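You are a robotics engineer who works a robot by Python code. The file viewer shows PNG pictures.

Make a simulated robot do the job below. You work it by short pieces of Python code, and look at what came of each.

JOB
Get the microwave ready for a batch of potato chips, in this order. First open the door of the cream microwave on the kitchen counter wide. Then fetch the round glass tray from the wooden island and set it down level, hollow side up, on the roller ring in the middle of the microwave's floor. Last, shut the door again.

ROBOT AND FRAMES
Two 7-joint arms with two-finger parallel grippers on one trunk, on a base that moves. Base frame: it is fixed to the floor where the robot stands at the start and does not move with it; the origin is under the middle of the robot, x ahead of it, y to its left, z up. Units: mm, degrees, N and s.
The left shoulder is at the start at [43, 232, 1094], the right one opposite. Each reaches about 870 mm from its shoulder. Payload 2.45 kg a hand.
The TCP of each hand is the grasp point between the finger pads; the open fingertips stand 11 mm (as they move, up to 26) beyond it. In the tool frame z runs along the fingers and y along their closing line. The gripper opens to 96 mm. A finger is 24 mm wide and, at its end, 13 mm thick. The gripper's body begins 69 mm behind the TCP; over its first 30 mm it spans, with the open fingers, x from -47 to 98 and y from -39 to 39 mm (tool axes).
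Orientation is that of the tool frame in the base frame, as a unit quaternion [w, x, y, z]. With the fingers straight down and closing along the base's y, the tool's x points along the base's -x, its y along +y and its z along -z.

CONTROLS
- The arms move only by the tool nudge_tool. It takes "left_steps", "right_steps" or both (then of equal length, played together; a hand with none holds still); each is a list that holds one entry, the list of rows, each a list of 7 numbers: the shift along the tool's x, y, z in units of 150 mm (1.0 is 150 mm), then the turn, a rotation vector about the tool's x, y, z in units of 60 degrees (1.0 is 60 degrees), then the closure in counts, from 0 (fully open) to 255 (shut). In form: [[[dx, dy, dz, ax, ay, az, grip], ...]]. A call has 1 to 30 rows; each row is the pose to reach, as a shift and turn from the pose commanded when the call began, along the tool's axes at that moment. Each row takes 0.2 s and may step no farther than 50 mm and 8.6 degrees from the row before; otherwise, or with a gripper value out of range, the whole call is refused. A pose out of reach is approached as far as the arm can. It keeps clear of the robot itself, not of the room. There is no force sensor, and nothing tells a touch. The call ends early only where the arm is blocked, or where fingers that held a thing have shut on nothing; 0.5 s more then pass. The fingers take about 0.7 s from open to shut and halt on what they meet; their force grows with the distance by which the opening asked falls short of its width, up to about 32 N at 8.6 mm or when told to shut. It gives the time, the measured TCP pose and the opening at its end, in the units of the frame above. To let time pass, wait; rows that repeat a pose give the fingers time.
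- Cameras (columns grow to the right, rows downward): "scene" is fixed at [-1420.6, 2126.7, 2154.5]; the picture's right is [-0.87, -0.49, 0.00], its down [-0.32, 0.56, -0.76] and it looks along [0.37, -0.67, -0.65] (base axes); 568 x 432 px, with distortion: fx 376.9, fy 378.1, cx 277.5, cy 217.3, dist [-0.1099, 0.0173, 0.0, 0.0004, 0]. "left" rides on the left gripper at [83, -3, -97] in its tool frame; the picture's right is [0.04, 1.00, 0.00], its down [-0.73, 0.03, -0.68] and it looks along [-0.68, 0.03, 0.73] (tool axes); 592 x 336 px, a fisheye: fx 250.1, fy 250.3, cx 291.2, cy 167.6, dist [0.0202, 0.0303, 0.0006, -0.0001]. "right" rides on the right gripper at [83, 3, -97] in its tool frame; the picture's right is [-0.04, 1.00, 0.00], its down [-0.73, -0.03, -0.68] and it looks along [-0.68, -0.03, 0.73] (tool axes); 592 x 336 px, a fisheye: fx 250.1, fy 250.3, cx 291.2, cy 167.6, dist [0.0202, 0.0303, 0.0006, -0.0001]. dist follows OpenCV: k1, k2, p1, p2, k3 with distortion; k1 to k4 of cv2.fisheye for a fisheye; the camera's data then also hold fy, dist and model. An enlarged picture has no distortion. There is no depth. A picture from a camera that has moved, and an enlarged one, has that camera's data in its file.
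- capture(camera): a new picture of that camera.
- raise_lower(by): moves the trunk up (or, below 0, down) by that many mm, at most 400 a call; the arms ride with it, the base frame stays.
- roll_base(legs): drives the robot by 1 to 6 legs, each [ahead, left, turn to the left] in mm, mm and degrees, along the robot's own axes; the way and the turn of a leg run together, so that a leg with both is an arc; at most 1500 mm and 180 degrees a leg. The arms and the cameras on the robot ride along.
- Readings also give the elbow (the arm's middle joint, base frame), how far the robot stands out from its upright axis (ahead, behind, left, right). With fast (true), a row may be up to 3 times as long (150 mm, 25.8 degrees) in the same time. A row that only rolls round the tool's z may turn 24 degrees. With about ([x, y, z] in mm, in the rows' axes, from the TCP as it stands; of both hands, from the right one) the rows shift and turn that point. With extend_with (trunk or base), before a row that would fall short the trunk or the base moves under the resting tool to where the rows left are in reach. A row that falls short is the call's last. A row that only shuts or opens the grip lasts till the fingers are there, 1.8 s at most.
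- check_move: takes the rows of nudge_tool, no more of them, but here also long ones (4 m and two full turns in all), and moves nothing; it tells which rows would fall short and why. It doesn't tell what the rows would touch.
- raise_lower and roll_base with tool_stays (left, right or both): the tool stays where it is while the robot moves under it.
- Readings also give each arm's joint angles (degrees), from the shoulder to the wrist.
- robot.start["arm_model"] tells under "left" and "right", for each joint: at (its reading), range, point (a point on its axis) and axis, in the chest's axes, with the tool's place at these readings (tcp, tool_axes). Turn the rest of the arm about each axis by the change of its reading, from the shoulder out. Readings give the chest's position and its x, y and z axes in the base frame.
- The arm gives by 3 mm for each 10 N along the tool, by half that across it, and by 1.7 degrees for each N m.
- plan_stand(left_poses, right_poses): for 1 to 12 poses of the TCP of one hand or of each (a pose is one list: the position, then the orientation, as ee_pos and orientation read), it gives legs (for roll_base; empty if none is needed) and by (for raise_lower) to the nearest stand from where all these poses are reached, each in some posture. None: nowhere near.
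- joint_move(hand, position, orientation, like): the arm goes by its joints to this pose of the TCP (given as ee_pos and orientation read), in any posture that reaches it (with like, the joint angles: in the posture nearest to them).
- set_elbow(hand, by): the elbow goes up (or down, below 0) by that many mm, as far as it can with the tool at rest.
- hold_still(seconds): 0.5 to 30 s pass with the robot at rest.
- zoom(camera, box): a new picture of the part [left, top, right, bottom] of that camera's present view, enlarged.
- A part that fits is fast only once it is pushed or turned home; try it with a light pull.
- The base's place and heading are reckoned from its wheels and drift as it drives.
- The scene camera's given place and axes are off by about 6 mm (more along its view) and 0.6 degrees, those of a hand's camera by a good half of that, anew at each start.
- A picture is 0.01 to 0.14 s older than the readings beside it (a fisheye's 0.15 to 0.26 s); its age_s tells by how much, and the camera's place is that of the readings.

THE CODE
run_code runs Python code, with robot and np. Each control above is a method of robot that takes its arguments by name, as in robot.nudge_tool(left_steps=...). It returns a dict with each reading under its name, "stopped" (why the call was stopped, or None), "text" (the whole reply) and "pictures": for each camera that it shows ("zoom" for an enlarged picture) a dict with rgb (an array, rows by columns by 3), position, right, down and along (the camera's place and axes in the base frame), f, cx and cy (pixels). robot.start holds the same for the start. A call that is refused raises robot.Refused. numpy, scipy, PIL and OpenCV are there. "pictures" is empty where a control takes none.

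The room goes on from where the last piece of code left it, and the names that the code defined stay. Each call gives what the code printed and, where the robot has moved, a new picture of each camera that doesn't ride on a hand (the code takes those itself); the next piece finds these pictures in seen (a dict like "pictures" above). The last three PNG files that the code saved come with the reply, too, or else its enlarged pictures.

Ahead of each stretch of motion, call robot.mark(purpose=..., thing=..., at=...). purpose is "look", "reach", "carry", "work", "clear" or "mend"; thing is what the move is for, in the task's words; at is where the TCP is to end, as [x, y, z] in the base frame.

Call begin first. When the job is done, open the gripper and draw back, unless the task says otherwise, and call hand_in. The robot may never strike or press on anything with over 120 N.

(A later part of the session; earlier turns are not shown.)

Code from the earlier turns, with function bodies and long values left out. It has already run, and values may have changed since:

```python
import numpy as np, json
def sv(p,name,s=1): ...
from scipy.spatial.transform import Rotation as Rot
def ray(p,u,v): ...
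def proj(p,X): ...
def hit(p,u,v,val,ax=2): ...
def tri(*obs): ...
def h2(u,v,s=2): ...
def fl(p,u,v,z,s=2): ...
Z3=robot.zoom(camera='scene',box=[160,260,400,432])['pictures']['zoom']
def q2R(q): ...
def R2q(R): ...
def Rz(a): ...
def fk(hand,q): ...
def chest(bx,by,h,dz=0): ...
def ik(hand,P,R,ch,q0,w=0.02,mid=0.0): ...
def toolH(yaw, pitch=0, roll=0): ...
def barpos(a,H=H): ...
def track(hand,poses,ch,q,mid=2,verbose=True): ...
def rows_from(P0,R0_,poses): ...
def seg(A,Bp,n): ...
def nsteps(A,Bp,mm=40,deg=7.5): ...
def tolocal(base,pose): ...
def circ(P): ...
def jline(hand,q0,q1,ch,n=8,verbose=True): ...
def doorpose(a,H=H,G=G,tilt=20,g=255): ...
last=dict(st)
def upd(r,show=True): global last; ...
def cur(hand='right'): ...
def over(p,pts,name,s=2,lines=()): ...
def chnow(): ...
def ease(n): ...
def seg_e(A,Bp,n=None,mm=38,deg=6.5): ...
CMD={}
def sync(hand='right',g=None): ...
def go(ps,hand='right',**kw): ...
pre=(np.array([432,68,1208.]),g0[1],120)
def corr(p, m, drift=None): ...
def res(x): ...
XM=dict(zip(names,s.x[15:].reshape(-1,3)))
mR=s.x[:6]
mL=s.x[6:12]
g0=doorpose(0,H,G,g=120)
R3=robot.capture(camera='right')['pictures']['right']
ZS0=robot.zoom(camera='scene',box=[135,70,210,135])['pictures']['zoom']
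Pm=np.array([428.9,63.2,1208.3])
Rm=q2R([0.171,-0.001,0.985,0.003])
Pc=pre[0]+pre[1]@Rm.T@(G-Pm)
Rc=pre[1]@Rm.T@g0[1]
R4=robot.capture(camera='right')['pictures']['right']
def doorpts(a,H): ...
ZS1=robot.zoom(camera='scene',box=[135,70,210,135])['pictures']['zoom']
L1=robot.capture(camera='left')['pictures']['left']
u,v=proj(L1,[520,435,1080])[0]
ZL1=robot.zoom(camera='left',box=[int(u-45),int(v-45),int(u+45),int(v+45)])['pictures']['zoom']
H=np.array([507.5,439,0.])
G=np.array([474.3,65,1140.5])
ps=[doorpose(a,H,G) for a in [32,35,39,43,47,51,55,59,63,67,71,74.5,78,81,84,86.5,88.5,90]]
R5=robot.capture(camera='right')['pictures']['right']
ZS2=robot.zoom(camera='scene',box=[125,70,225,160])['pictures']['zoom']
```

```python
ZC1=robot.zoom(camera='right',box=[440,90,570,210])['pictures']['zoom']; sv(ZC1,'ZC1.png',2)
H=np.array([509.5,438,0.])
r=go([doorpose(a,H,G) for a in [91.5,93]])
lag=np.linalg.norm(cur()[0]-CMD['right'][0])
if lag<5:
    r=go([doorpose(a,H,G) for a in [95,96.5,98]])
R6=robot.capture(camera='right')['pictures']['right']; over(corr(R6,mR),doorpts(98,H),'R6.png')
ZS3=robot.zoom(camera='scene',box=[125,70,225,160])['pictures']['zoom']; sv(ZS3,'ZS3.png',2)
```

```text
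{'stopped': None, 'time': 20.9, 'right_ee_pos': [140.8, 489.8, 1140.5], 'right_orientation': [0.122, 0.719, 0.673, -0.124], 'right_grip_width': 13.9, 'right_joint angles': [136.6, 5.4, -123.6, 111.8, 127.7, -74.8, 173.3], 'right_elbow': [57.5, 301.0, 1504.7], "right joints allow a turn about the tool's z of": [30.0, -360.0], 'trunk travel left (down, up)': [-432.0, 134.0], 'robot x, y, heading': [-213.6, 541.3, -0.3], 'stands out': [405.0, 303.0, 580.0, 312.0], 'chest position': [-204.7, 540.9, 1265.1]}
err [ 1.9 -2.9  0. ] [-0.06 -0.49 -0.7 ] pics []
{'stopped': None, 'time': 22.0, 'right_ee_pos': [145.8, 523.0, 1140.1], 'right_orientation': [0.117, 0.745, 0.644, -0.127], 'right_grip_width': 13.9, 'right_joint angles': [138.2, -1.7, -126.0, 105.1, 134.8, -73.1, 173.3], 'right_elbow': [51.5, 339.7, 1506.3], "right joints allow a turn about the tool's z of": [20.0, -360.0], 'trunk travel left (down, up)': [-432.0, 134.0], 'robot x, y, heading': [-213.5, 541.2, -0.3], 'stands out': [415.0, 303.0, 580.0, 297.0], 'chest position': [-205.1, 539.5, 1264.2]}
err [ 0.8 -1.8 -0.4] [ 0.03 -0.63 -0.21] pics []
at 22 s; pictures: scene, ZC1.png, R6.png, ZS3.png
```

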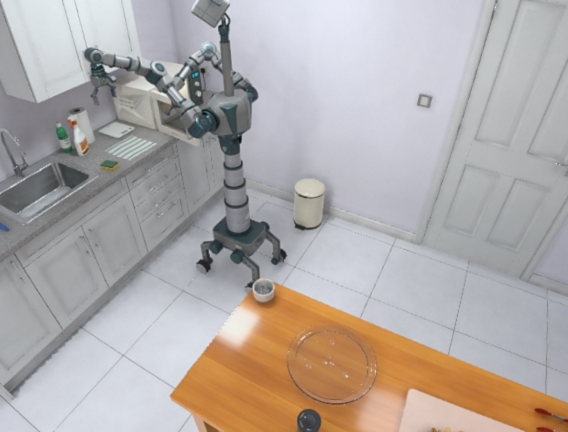

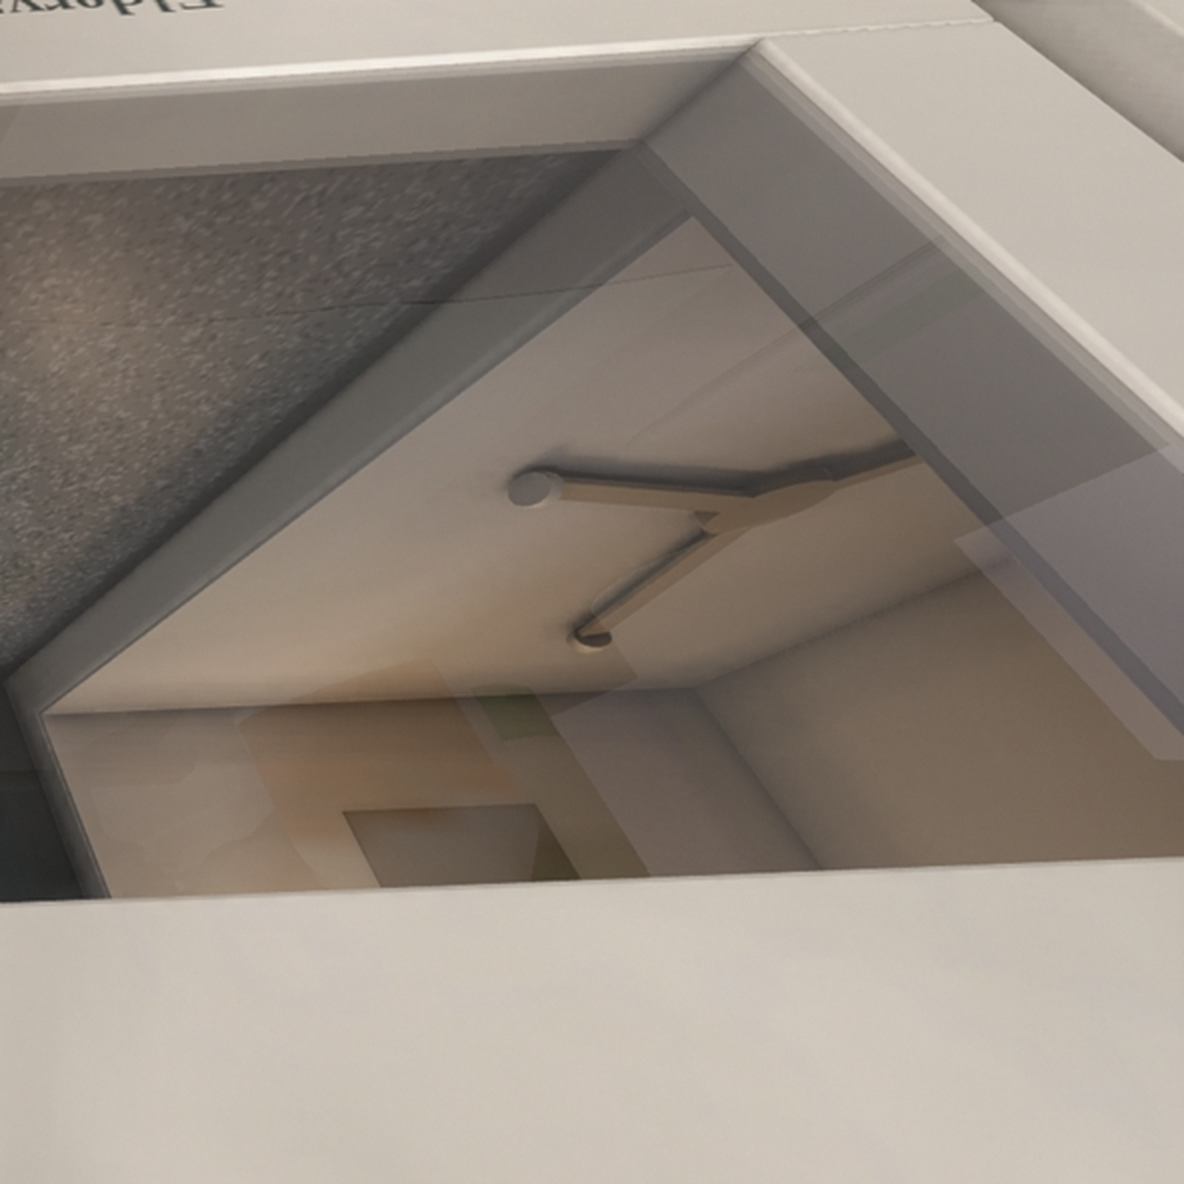

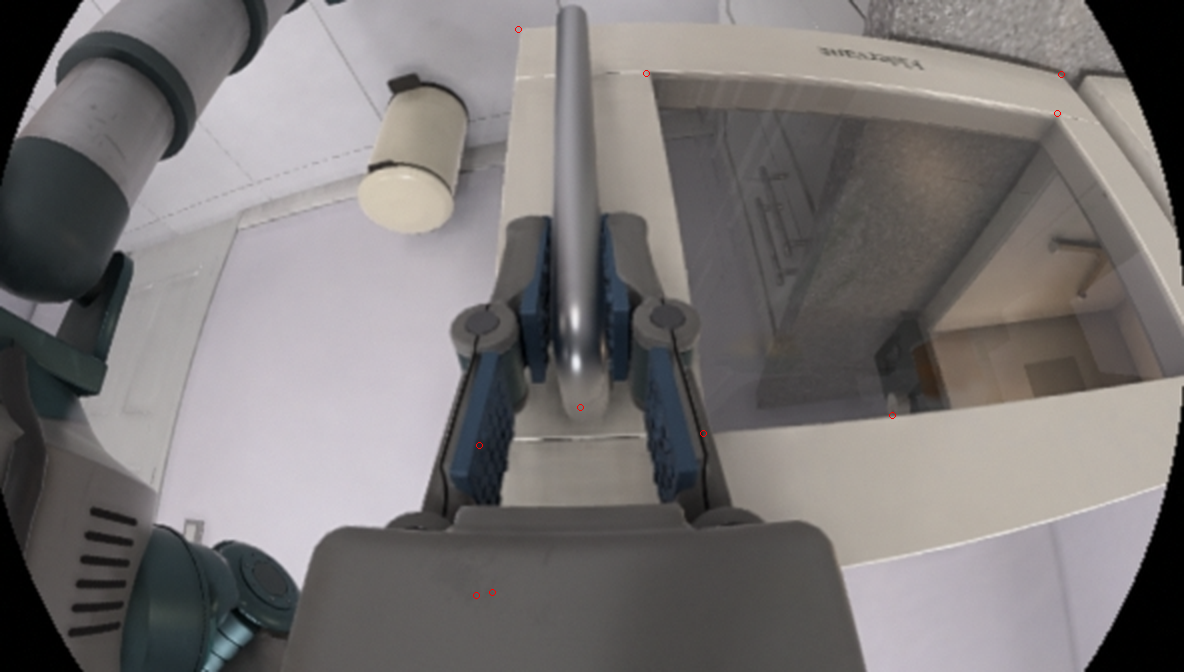

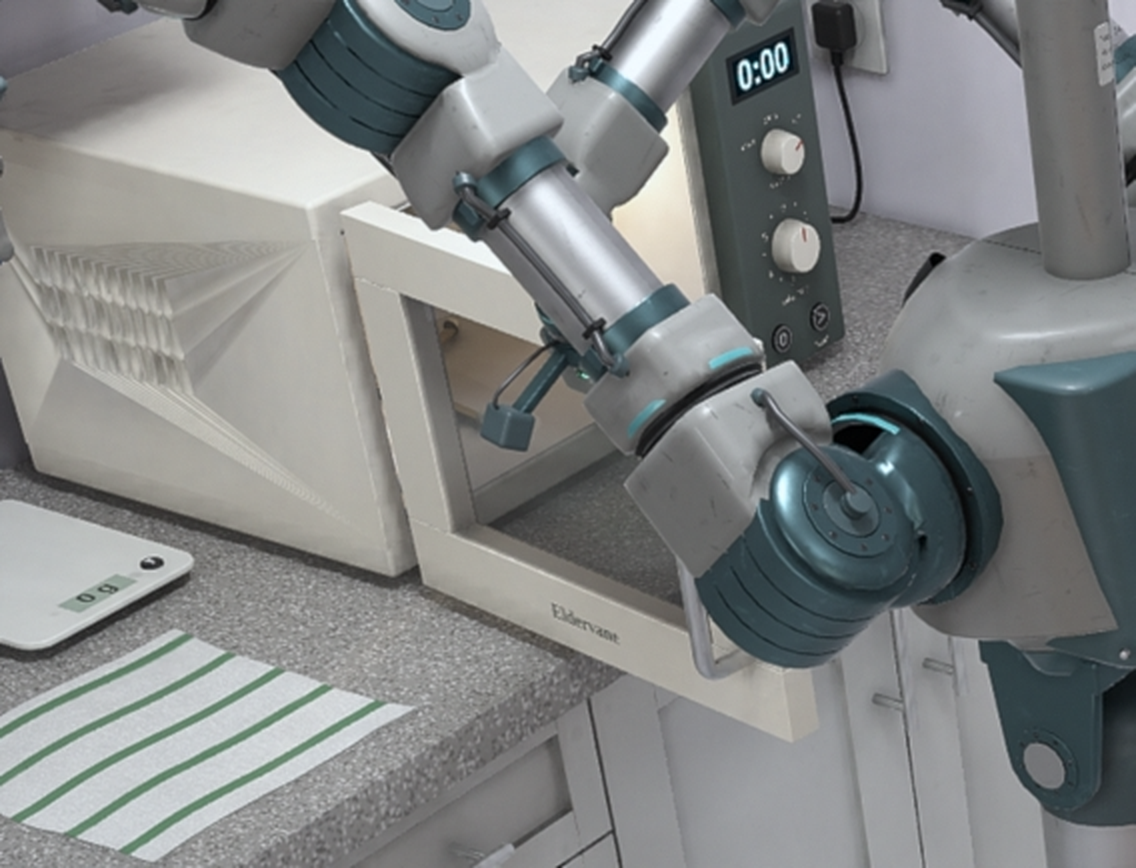

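```python
from scipy.interpolate import CubicSpline, PchipInterpolator
def path(wps,mm=36,deg=6.5,n=None):
    # smooth path through waypoints (P,R,g), eased at both ends
    R0_=wps[0][1]
    d=[max(np.linalg.norm(np.array(b[0])-np.array(a[0]))/mm,np.degrees(Rot.from_matrix(a[1].T@b[1]).magnitude())/deg,1e-3) for a,b in zip(wps,wps[1:])]
    s_=np.r_[0,np.cumsum(d)]; n=n or int(np.ceil(s_[-1]))
    V=np.array([np.r_[w[0],Rot.from_matrix(R0_.T@w[1]).as_rotvec(),w[2]] for w in wps])
    f=PchipInterpolator(s_,V)
    return [(v[:3],R0_@Rot.from_rotvec(v[3:6]).as_matrix(),v[6]) for v in f(np.minimum(ease(n),1)*s_[-1])]
DOOR_END=doorpose(98,H,G); BASE1=list(last['robot x, y, heading'])
Pe,Re,_=DOOR_END
wps=[(Pe,Re,140),(Pe-70*Re[:,2],Re,140),(np.array([155,520,1275.]),toolH(-75,72),100),(np.array([165,400,1285.]),toolH(-35,72),40),(np.array([170,270,1250.]),toolH(0,70),0)]
ps=[(Pe,Re,140)]+path(wps); print(len(ps))
print(robot.check_move(right_steps=rows_from(*CMD['right'][:2],ps))['text'])
robot.mark(purpose='clear',thing='microwave door handle',at=[170,270,1250])
r=go(ps)
R7=robot.capture(camera='right')['pictures']['right']; over(corr(R7,mR),doorpts(98,H),'R7.png')
u,v=proj(R7,[640,235,1020])[0]; print(u,v)
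ZC2=robot.zoom(camera='right',box=[int(u-100),int(v-80),int(u+100),int(v+80)])['pictures']['zoom']; sv(ZC2,'ZC2.png',2)
ZS4=robot.zoom(camera='scene',box=[125,70,225,160])['pictures']['zoom']; sv(ZS4,'ZS4.png',2)
```

```text
19
every row is in reach
Traceback (most recent call last):
  File "code21", line 16, in <module>
    r=go(ps)
  File "code15", line 12, in go
    r=robot.nudge_tool(**{hand+'_steps':rows_from(P,R,ps)},**kw); upd(r)
Refused: row 7 steps farther than a row can; nothing moved
at 22 s; pictures: scene
```

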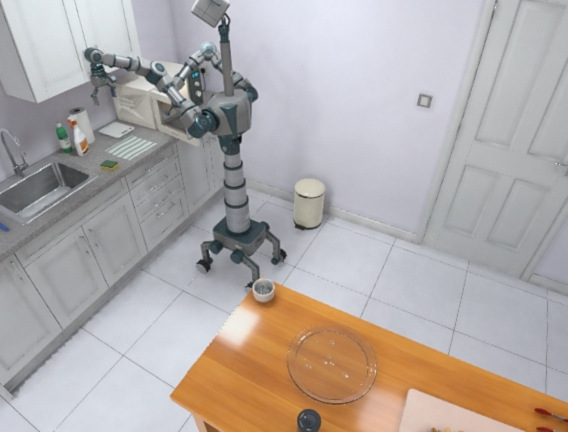

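```python
_path=path
def maxstep(A,ps):
    q=[A]+ps
    return max(max(np.linalg.norm(b[0]-np.array(a[0]))/49,np.degrees(Rot.from_matrix(a[1].T@b[1]).magnitude())/8.3) for a,b in zip(q,q[1:]))
def path(wps,mm=36,deg=6.5,n=None):
    ps=_path(wps,mm,deg,n)
    while maxstep(wps[0],ps)>1: ps=_path(wps,mm,deg,len(ps)+1)
    return ps
ps=[(Pe,Re,140)]+path(wps); print(len(ps),[tuple(p[0].round()) for p in ps[:9]])
r=go(ps)
R7=robot.capture(camera='right')['pictures']['right']; over(corr(R7,mR),doorpts(98,H),'R7.png')
u,v=proj(R7,[640,235,1020])[0]; print(u,v)
ZC2=robot.zoom(camera='right',box=[int(u-100),int(v-80),int(u+100),int(v+80)])['pictures']['zoom']; sv(ZC2,'ZC2.png',2)
ZS4=robot.zoom(camera='scene',box=[125,70,225,160])['pictures']['zoom']; sv(ZS4,'ZS4.png',2)
```

```text
21 [(np.float64(145.0), np.float64(525.0), np.float64(1140.0)), (np.float64(146.0), np.float64(534.0), np.float64(1159.0)), (np.float64(147.0), np.float64(543.0), np.float64(1181.0)), (np.float64(148.0), np.float64(548.0), np.float64(1202.0)), (np.float64(150.0), np.float64(547.0), np.float64(1223.0)), (np.float64(151.0), np.float64(541.0), np.float64(1245.0)), (np.float64(153.0), np.float64(532.0), np.float64(1264.0)), (np.float64(155.0), np.float64(521.0), np.float64(1275.0)), (np.float64(157.0), np.float64(508.0), np.float64(1278.0))]
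{'stopped': None, 'time': 27.1, 'right_ee_pos': [165.1, 266.4, 1251.0], 'right_orientation': [0.175, -0.001, 0.985, 0.003], 'right_grip_width': 94.8, 'right_joint angles': [142.3, 65.4, -112.3, 129.3, 104.2, -86.8, 60.5], 'right_elbow': [-83.2, 6.5, 1394.0], "right joints allow a turn about the tool's z of": [110.0, -230.0], 'trunk travel left (down, up)': [-432.0, 134.0], 'robot x, y, heading': [-213.5, 541.2, -0.3], 'stands out': [404.0, 303.0, 577.0, 606.0], 'chest position': [-208.0, 536.2, 1264.7]}
err [-4.9 -3.6  1. ] [ 0.32 -0.15  0.17] pics []
283.5278765102608 170.60122402703678
at 27 s; pictures: scene, R7.png, ZC2.png, ZS4.png
```

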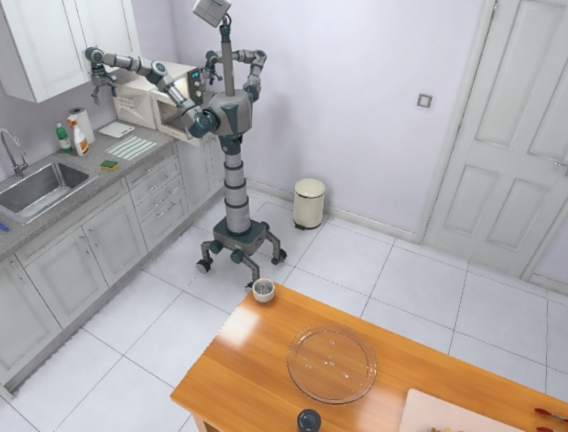

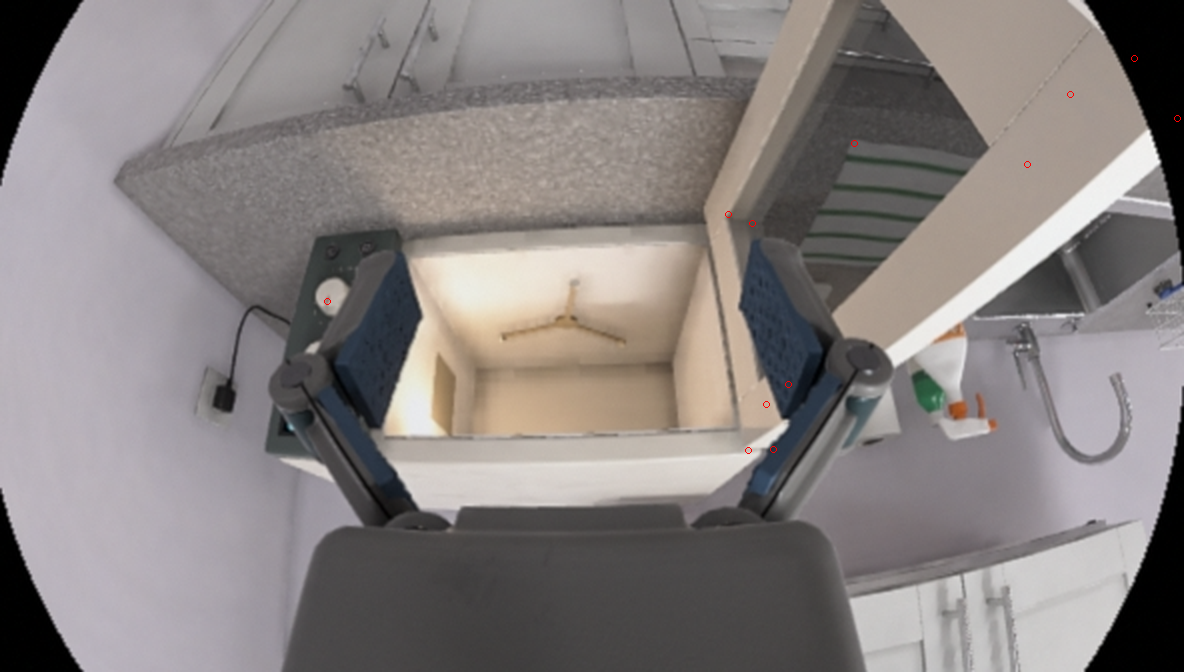

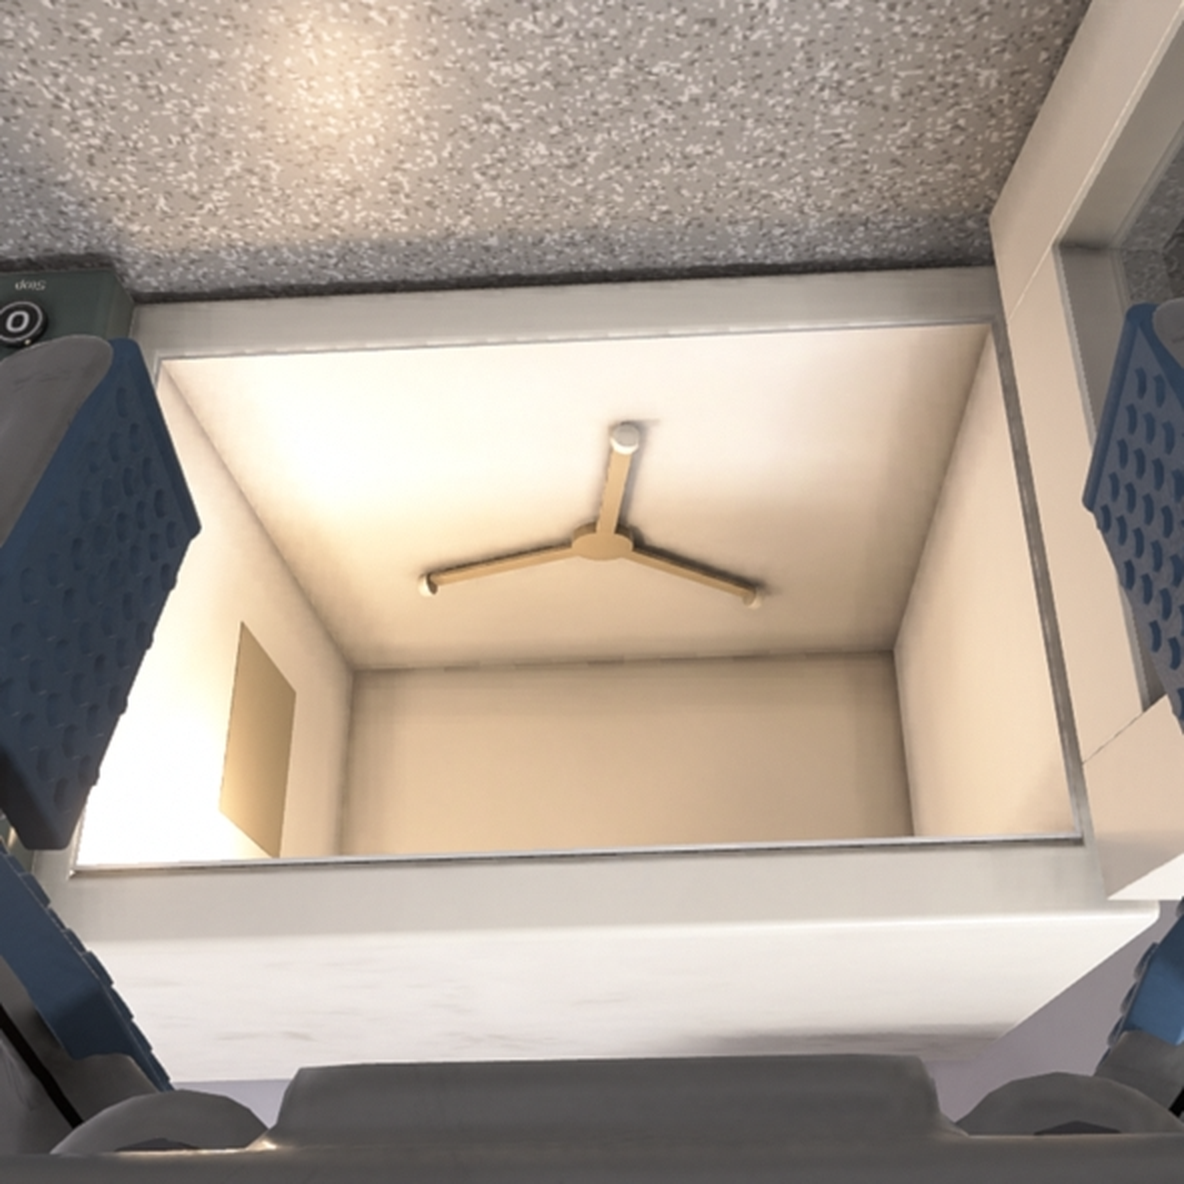

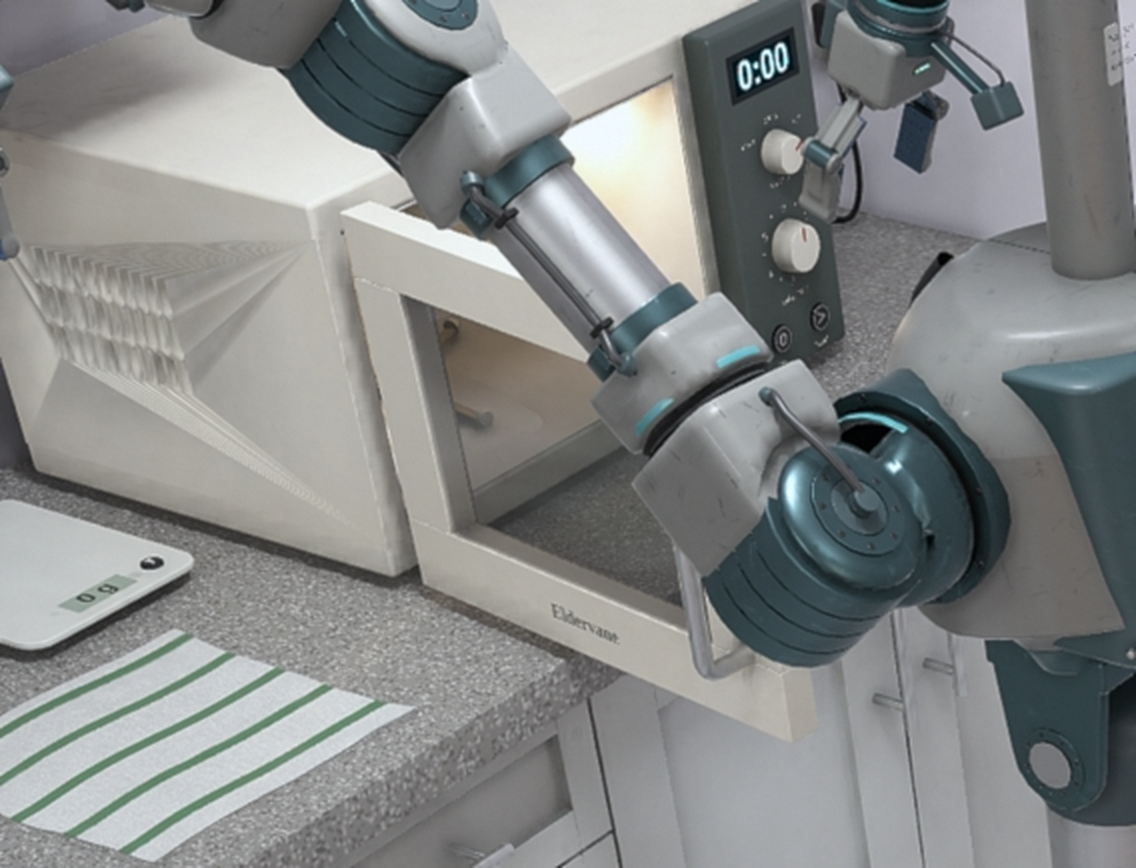

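```python
c1=corr(ZC1,mR); c2=corr(ZC2,mR); c4=corr(R4,mR)
print('front roller face',tri((c1,*h2(530,489)),(c2,*h2(625,437))),tri((c1,*h2(530,489)),(c2,*h2(625,437)),(c4,*h2(876,246))))
print('right roller',tri((c1,*h2(591,638)),(c2,*h2(429,585))),tri((c1,*h2(591,638)),(c2,*h2(429,585)),(c4,*h2(781,342))))
print('left roller',tri((c2,*h2(754,598)),(c4,*h2(934,311))))
print('hub',tri((c1,*h2(768,507)),(c2,*h2(602,545))))
print('floor FR',tri((c1,*h2(44,714)),(c2,*h2(161,360))))
print('floor BR',tri((c1,*h2(695,688)),(c2,*h2(354,671))))
print('mica',tri((c1,*h2(343,812)),(c2,*h2(242,621))),tri((c1,*h2(536,804)),(c2,*h2(296,692))))
for n,uv in dict(FR=(161,360),FL=(992,322),TR=(76,866),TL=(1079,835),bodyBR=(133,306)).items(): print(n,hit(c2,*h2(*uv),535.5,0).round(1))
for n,uv in dict(FR=(161,360),FL=(992,322),BR=(354,671),BL=(894,651)).items(): print(n,hit(c2,*h2(*uv),963).round(1))
u,v=proj(R7,[720,235,970])[0]
ZC3=robot.zoom(camera='right',box=[int(u-38),int(v-30),int(u+38),int(v+30)])['pictures']['zoom']; sv(ZC3,'ZC3.png',2)
print('shaker top', [hit(Z3,*h2(704,777),z).round() for z in (1000,1050,1100)])
L2=robot.capture(camera='left')['pictures']['left']; sv(L2,'L2.png',2)
```

```text
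front roller face (array([609.2, 247.6, 959.3]), [1.9, 1.9]) (array([607. , 248.7, 959.9]), [2.4, 1.8, 1.4])
right roller (array([757.2, 125.3, 962.1]), [1.8, 1.8]) (array([759.1, 123.8, 960.4]), [2.7, 1.3, 1.7])
left roller (array([796.9, 317.4, 956.7]), [0.2, 0.2])
hub (array([718.9, 229.5, 960.7]), [2.4, 2.4])
floor FR (array([544.8,  40.8, 950.1]), [2.0, 2.0])
floor BR (array([895.2,  49.2, 956.5]), [1.9, 1.9])
mica (array([ 677.6,   45.1, 1018.8]), [1.8, 1.8]) (array([ 776.2,   47.1, 1019.4]), [2.1, 2.1])
FR [535.5  44.3 954.5]
FL [535.5 412.6 951.6]
TR [ 535.5   44.1 1181.9]
TL [ 535.5  412.7 1182.2]
bodyBR [535.5  27.2 923.8]
FR [524.   49.6 963. ]
FL [520.2 408.1 963. ]
BR [875.1  53.8 963. ]
BL [872.7 411.8 963. ]
shaker top [array([-1289.,  1702.,  1000.]), array([-1295.,  1720.,  1050.]), array([-1301.,  1739.,  1100.])]
at 27 s; pictures: ZC3.png, L2.png
```

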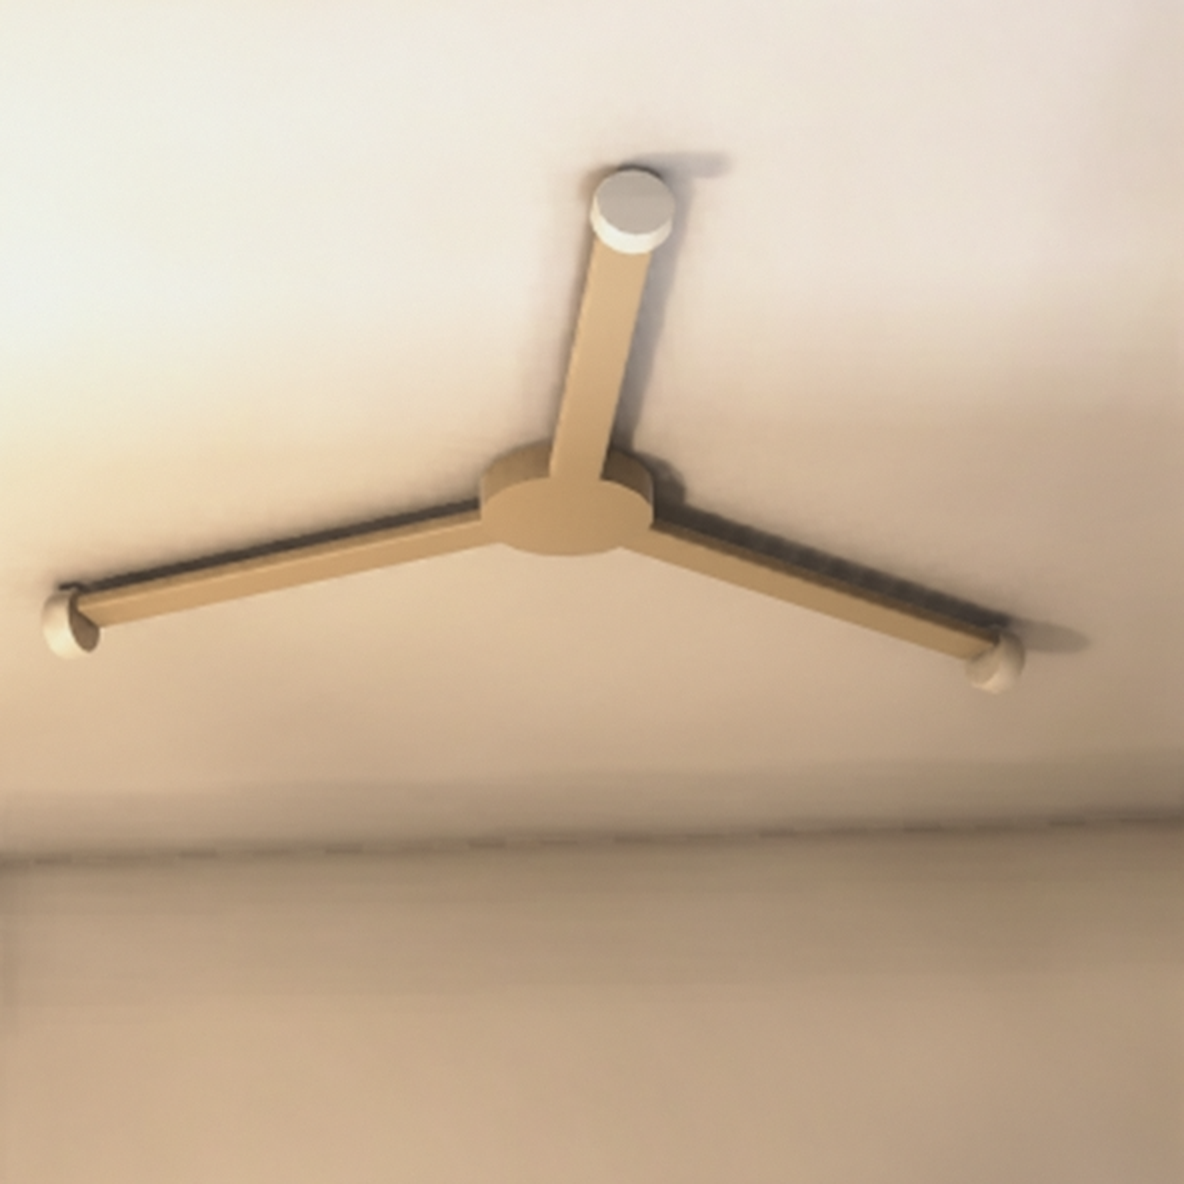

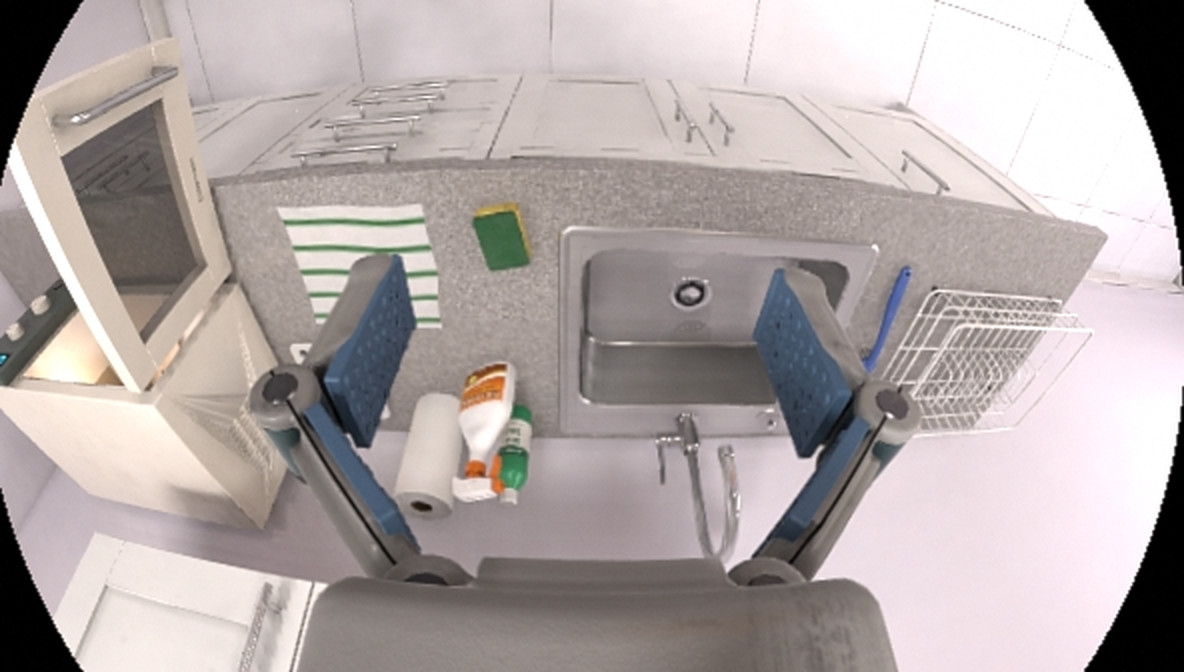

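```python
def basepose(): return np.array(last['robot x, y, heading'],float)
def roll(legs,**kw):
    b0=basepose(); r=robot.roll_base(legs=[[float(x) for x in l] for l in legs],**kw); upd(r); b1=basepose()
    for h,(P,R,g) in list(CMD.items()):
        D=Rz(b1[2]-b0[2]); CMD[h]=(D@(P-np.r_[b0[:2],0])+np.r_[b1[:2],0],D@R,g)
    Pm,Rm=cur(); print('err',(Pm-CMD['right'][0]).round(1),np.degrees(Rot.from_matrix(Rm@CMD['right'][1].T).as_rotvec()).round(2))
    return r
robot.mark(purpose='reach',thing='glass tray',at=[-1258,1320,930])
r=roll([[-480,150,35]])
```

```text
{'stopped': None, 'time': 30.4, 'right_ee_pos': [-240.1, 542.5, 1249.8], 'right_orientation': [0.167, -0.296, 0.939, 0.055], 'right_grip_width': 94.8, 'right_joint angles': [142.3, 65.3, -112.3, 129.3, 104.2, -86.9, 60.8], 'right_elbow': [-291.2, 185.2, 1393.2], 'trunk travel left (down, up)': [-433.0, 134.0], 'robot x, y, heading': [-706.1, 548.1, 34.5], 'stands out': [403.0, 310.0, 578.0, 605.0], 'chest position': [-703.4, 549.4, 1265.4]}
err [-3.7 -1.8 -0.2] [ 0.35 -0.06  0.24]
at 30 s; pictures: scene
```

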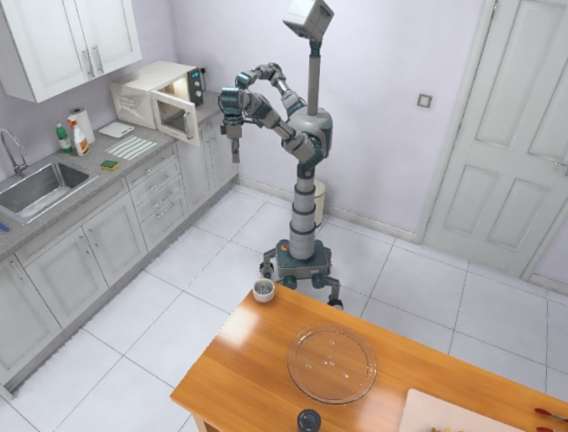

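```python
C0=np.array([7,0,1095.]); CA0=np.eye(3)
qn=np.array(last['right_joint angles']); bn=basepose()
Pl=Rz(-bn[2])@(CMD['right'][0]-[bn[0],bn[1],0]); Rl=Rz(-bn[2])@CMD['right'][1]
def tonow(base,p):
    D=Rz(bn[2]-base[2]); return (D@(np.array(p[0])-[base[0],base[1],0])+[bn[0],bn[1],0],D@p[1],p[2])
for base in [(-1420,720,90,170),(-1340,720,90,170)]:
  for rl in (90,-90):
    A=(Rz(90)@Pl+[base[0],base[1],0],Rz(90)@Rl,0)
    d0=([-1258,1325,925],toolH(90,60),0); d1=([-1258,1195,925],toolH(90,60),0); up=([-1258,1150,990],toolH(90,45,rl*.3),0)
    pg=([-1258,1110,935],toolH(90,15,rl),0); gg=([-1258,1170,920],toolH(90,15,rl),0)
    lift=([-1258,1170,1020],toolH(90,15,rl),0); ins=([-1258,1470,990],toolH(90,15,rl),0)
    ps=seg(A,d0,3)+seg(d0,d1,1)+seg(d1,up,2)+seg(up,pg,4)+[gg,lift]+seg(lift,ins,3)
    print(base,rl,robot.check_move(right_steps=rows_from(*CMD['right'][:2],[tonow(base,p) for p in ps]))['text'][:200])
    o=track('right',[(p[0],p[1]) for p in ps],chest(*base),qn,mid=1,verbose=False)
    for i in (2,3,9,10,11,12,13,14): print('   ',i,o[i][0].round(),round(o[i][1],1),o[i][2][3].round())
L3=robot.capture(camera='left')['pictures']['left']; sv(L3,'L3.png',2)
```

```text
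(-1420, 720, 90, 170) 90 every row is in reach
    2 [  85.   32. -111.   90.   54.  -55.   75.] 0.0 [-1025.  1045.  1230.]
    3 [  81.   43. -109.  118.   40.  -69.   90.] 0.0 [-971. 1007. 1213.]
    9 [  6.  44. -62. 131. -48. -70. 172.] 0.0 [-966.  785. 1003.]
    10 [  3.  36. -48. 121. -44. -58. 165.] 0.0 [-1004.   779.   975.]
    11 [  6.  34. -41. 136. -30. -68. 147.] 0.0 [-1013.   795.   972.]
    12 [ 15.  26. -35. 118. -22. -58. 141.] 0.0 [-1053.   848.   965.]
    13 [ 25.  18. -32.  97. -18. -48. 136.] 0.0 [-1096.   908.   977.]
    14 [ 38.   9. -29.  69. -18. -34. 134.] 0.0 [-1144.   975.  1014.]
(-1420, 720, 90, 170) -90 every row is in reach
    2 [  85.   32. -111.   90.   54.  -55.   75.] 0.0 [-1025.  1045.  1230.]
    3 [  81.   43. -109.  118.   40.  -69.   90.] 0.0 [-971. 1007. 1213.]
    9 [  56.   44. -118.  131.  -37.  -96.   20.] 0.0 [-965.  954. 1106.]
    10 [  54.   44. -109.  121.  -33.  -86.   19.] 0.0 [-967.  954. 1102.]
    11 [  60.   49. -101.  136.  -23.  -89.    8.] 0.0 [-946.  954. 1135.]
    12 [ 63.  45. -95. 118. -16. -75.   8.] 0.0 [-964.  976. 1142.]
    13 [ 65.  38. -92.  97. -13. -60.   8.] 0.0 [-1001.  1006.  1142.]
    14 [ 67.  26. -90.  69. -11. -44.   8.] 0.0 [-1062.  1039.  1141.]
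(-1340, 720, 90, 170) 90 every row is in reach
    2 [  85.   21. -111.   85.   55.  -58.   80.] 0.0 [-1007.  1070.  1228.]
    3 [  82.   29. -110.  113.   42.  -73.   97.] 0.0 [-961. 1051. 1212.]
    9 [ 12.  31. -70. 125. -50. -78. 167.] 0.0 [-954.  818.  965.]
    10 [  9.  25. -57. 116. -47. -66. 162.] 0.0 [-984.  811.  950.]
    11 [ 11.  21. -50. 130. -38. -74. 144.] 0.0 [-1006.   824.   946.]
    12 [ 18.  15. -42. 113. -31. -63. 141.] 0.0 [-1037.   870.   953.]
    13 [ 28.   8. -37.  92. -27. -52. 139.] 0.0 [-1073.   924.   974.]
    14 [ 40.   1. -32.  64. -29. -37. 141.] 0.0 [-1117.   986.  1022.]
(-1340, 720, 90, 170) -90 every row is in reach
    2 [  85.   21. -111.   85.   55.  -58.   80.] 0.0 [-1007.  1070.  1228.]
    3 [  82.   29. -110.  113.   42.  -73.   97.] 0.0 [-961. 1051. 1212.]
    9 [  68.   21. -130.  125.  -20. -112.   31.] 0.0 [-1002.  1040.  1127.]
    10 [  64.   26. -120.  116.  -22.  -98.   26.] 0.0 [-977. 1023. 1113.]
    11 [  68.   31. -108.  130.  -17. -101.   13.] 0.0 [-951. 1024. 1140.]
    12 [  69.   31. -102.  113.  -12.  -84.   12.] 0.0 [-954. 1029. 1148.]
    13 [ 69.  26. -98.  92. -10. -68.  11.] 0.0 [-983. 1043. 1149.]
    14 [ 70.  15. -96.  64.  -8. -49.  11.] 0.0 [-1043.  1060.  1147.]
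at 30 s; pictures: scene, L3.png
```

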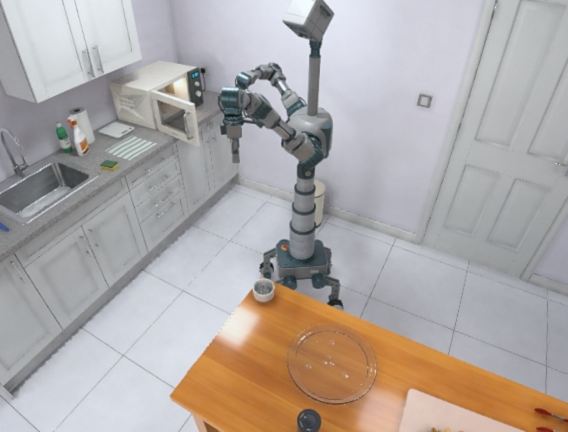

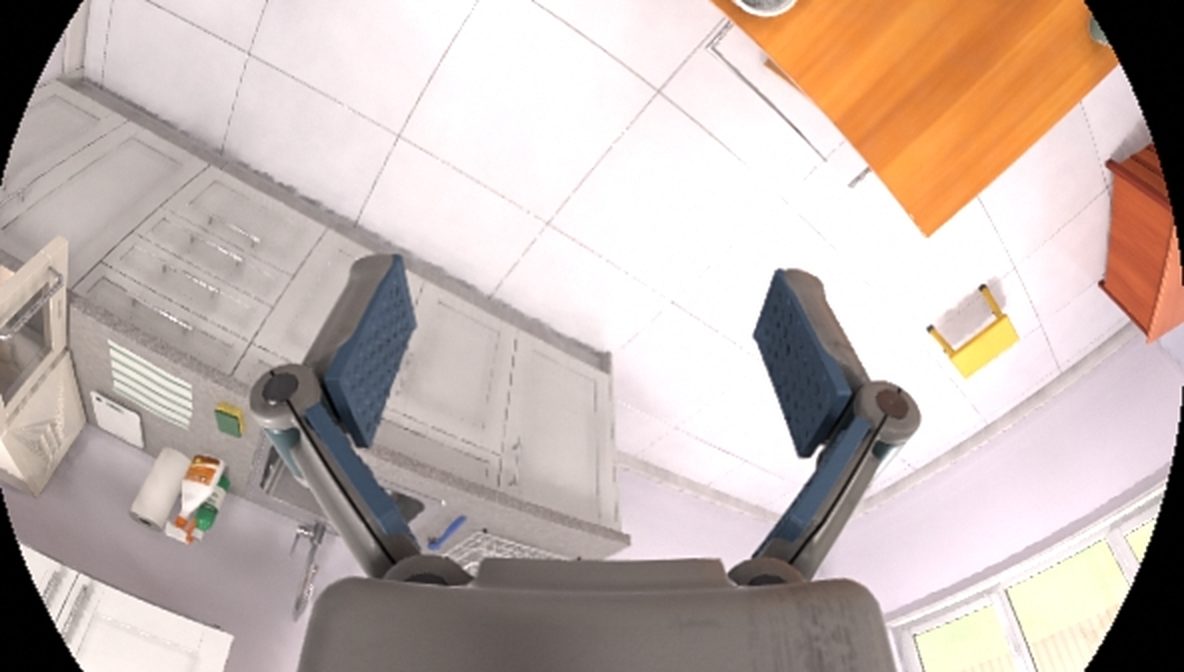

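```python
def leg(b0,b1):
    th=np.radians(b1[2]-b0[2]); d=(Rz(-b0[2])@np.array([b1[0]-b0[0],b1[1]-b0[1],0]))[:2]
    if abs(th)<1e-4: return [d[0],d[1],0]
    V=np.array([[np.sin(th),-(1-np.cos(th))],[1-np.cos(th),np.sin(th)]])/th
    v=np.linalg.solve(V,d); return [v[0],v[1],b1[2]-b0[2]]
def legpath(b0,l,n=6):
    out=[]
    for t in np.linspace(0,1,n+1)[1:]:
        th=np.radians(l[2]*t)+1e-9; V=np.array([[np.sin(th),-(1-np.cos(th))],[1-np.cos(th),np.sin(th)]])/th
        out.append(np.r_[np.array(b0[:2])+Rz(b0[2])[:2,:2]@V@(np.array(l[:2])*t),b0[2]+l[2]*t])
    return np.array(out)
print('island corner',tri((corr(L3,mL),*h2(928,236)),(Z3,*h2(54,663))))
l=leg(basepose(),(-1415,680,90)); print(l,legpath(basepose(),l).round())
r=roll([l])
R8=robot.capture(camera='right')['pictures']['right']; sv(R8,'R8.png',2)
L4=robot.capture(camera='left')['pictures']['left']; sv(L4,'L4.png',2)
u,v=proj(R8,[-1258,1430,915])[0]; print(u,v)
ZT1=robot.zoom(camera='right',box=[int(u-80),int(v-65),int(u+80),int(v+65)])['pictures']['zoom']; sv(ZT1,'ZT1.png',2)
```

```text
island corner (array([-833.7, 1824.9,  897.9]), [0.6, 0.6])
[np.float64(-221.91916549480186), np.float64(716.4663741142731), np.float64(55.5)] [[ -810.   617.    44.]
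 [ -924.   669.    53.]
 [-1044.   702.    62.]
 [-1168.   714.    72.]
 [-1293.   707.    81.]
 [-1415.   680.    90.]]
{'stopped': None, 'time': 34.7, 'right_ee_pos': [-1127.3, 1062.7, 1249.2], 'right_orientation': [0.124, -0.68, 0.712, 0.123], 'right_grip_width': 94.8, 'right_joint angles': [142.3, 65.5, -112.3, 129.2, 104.1, -86.9, 60.6], 'right_elbow': [-877.1, 802.6, 1393.5], 'trunk travel left (down, up)': [-433.0, 134.0], 'robot x, y, heading': [-1416.1, 693.6, 87.6], 'stands out': [404.0, 300.0, 575.0, 607.0], 'chest position': [-1415.5, 699.2, 1264.5], 'cut short': 'leg 1'}
err [ 3.7 -4.2 -0.8] [ 0.13  0.37 -0.47]
352.49704507382125 109.87036091922303
at 35 s; pictures: scene, R8.png, L4.png, ZT1.png
```

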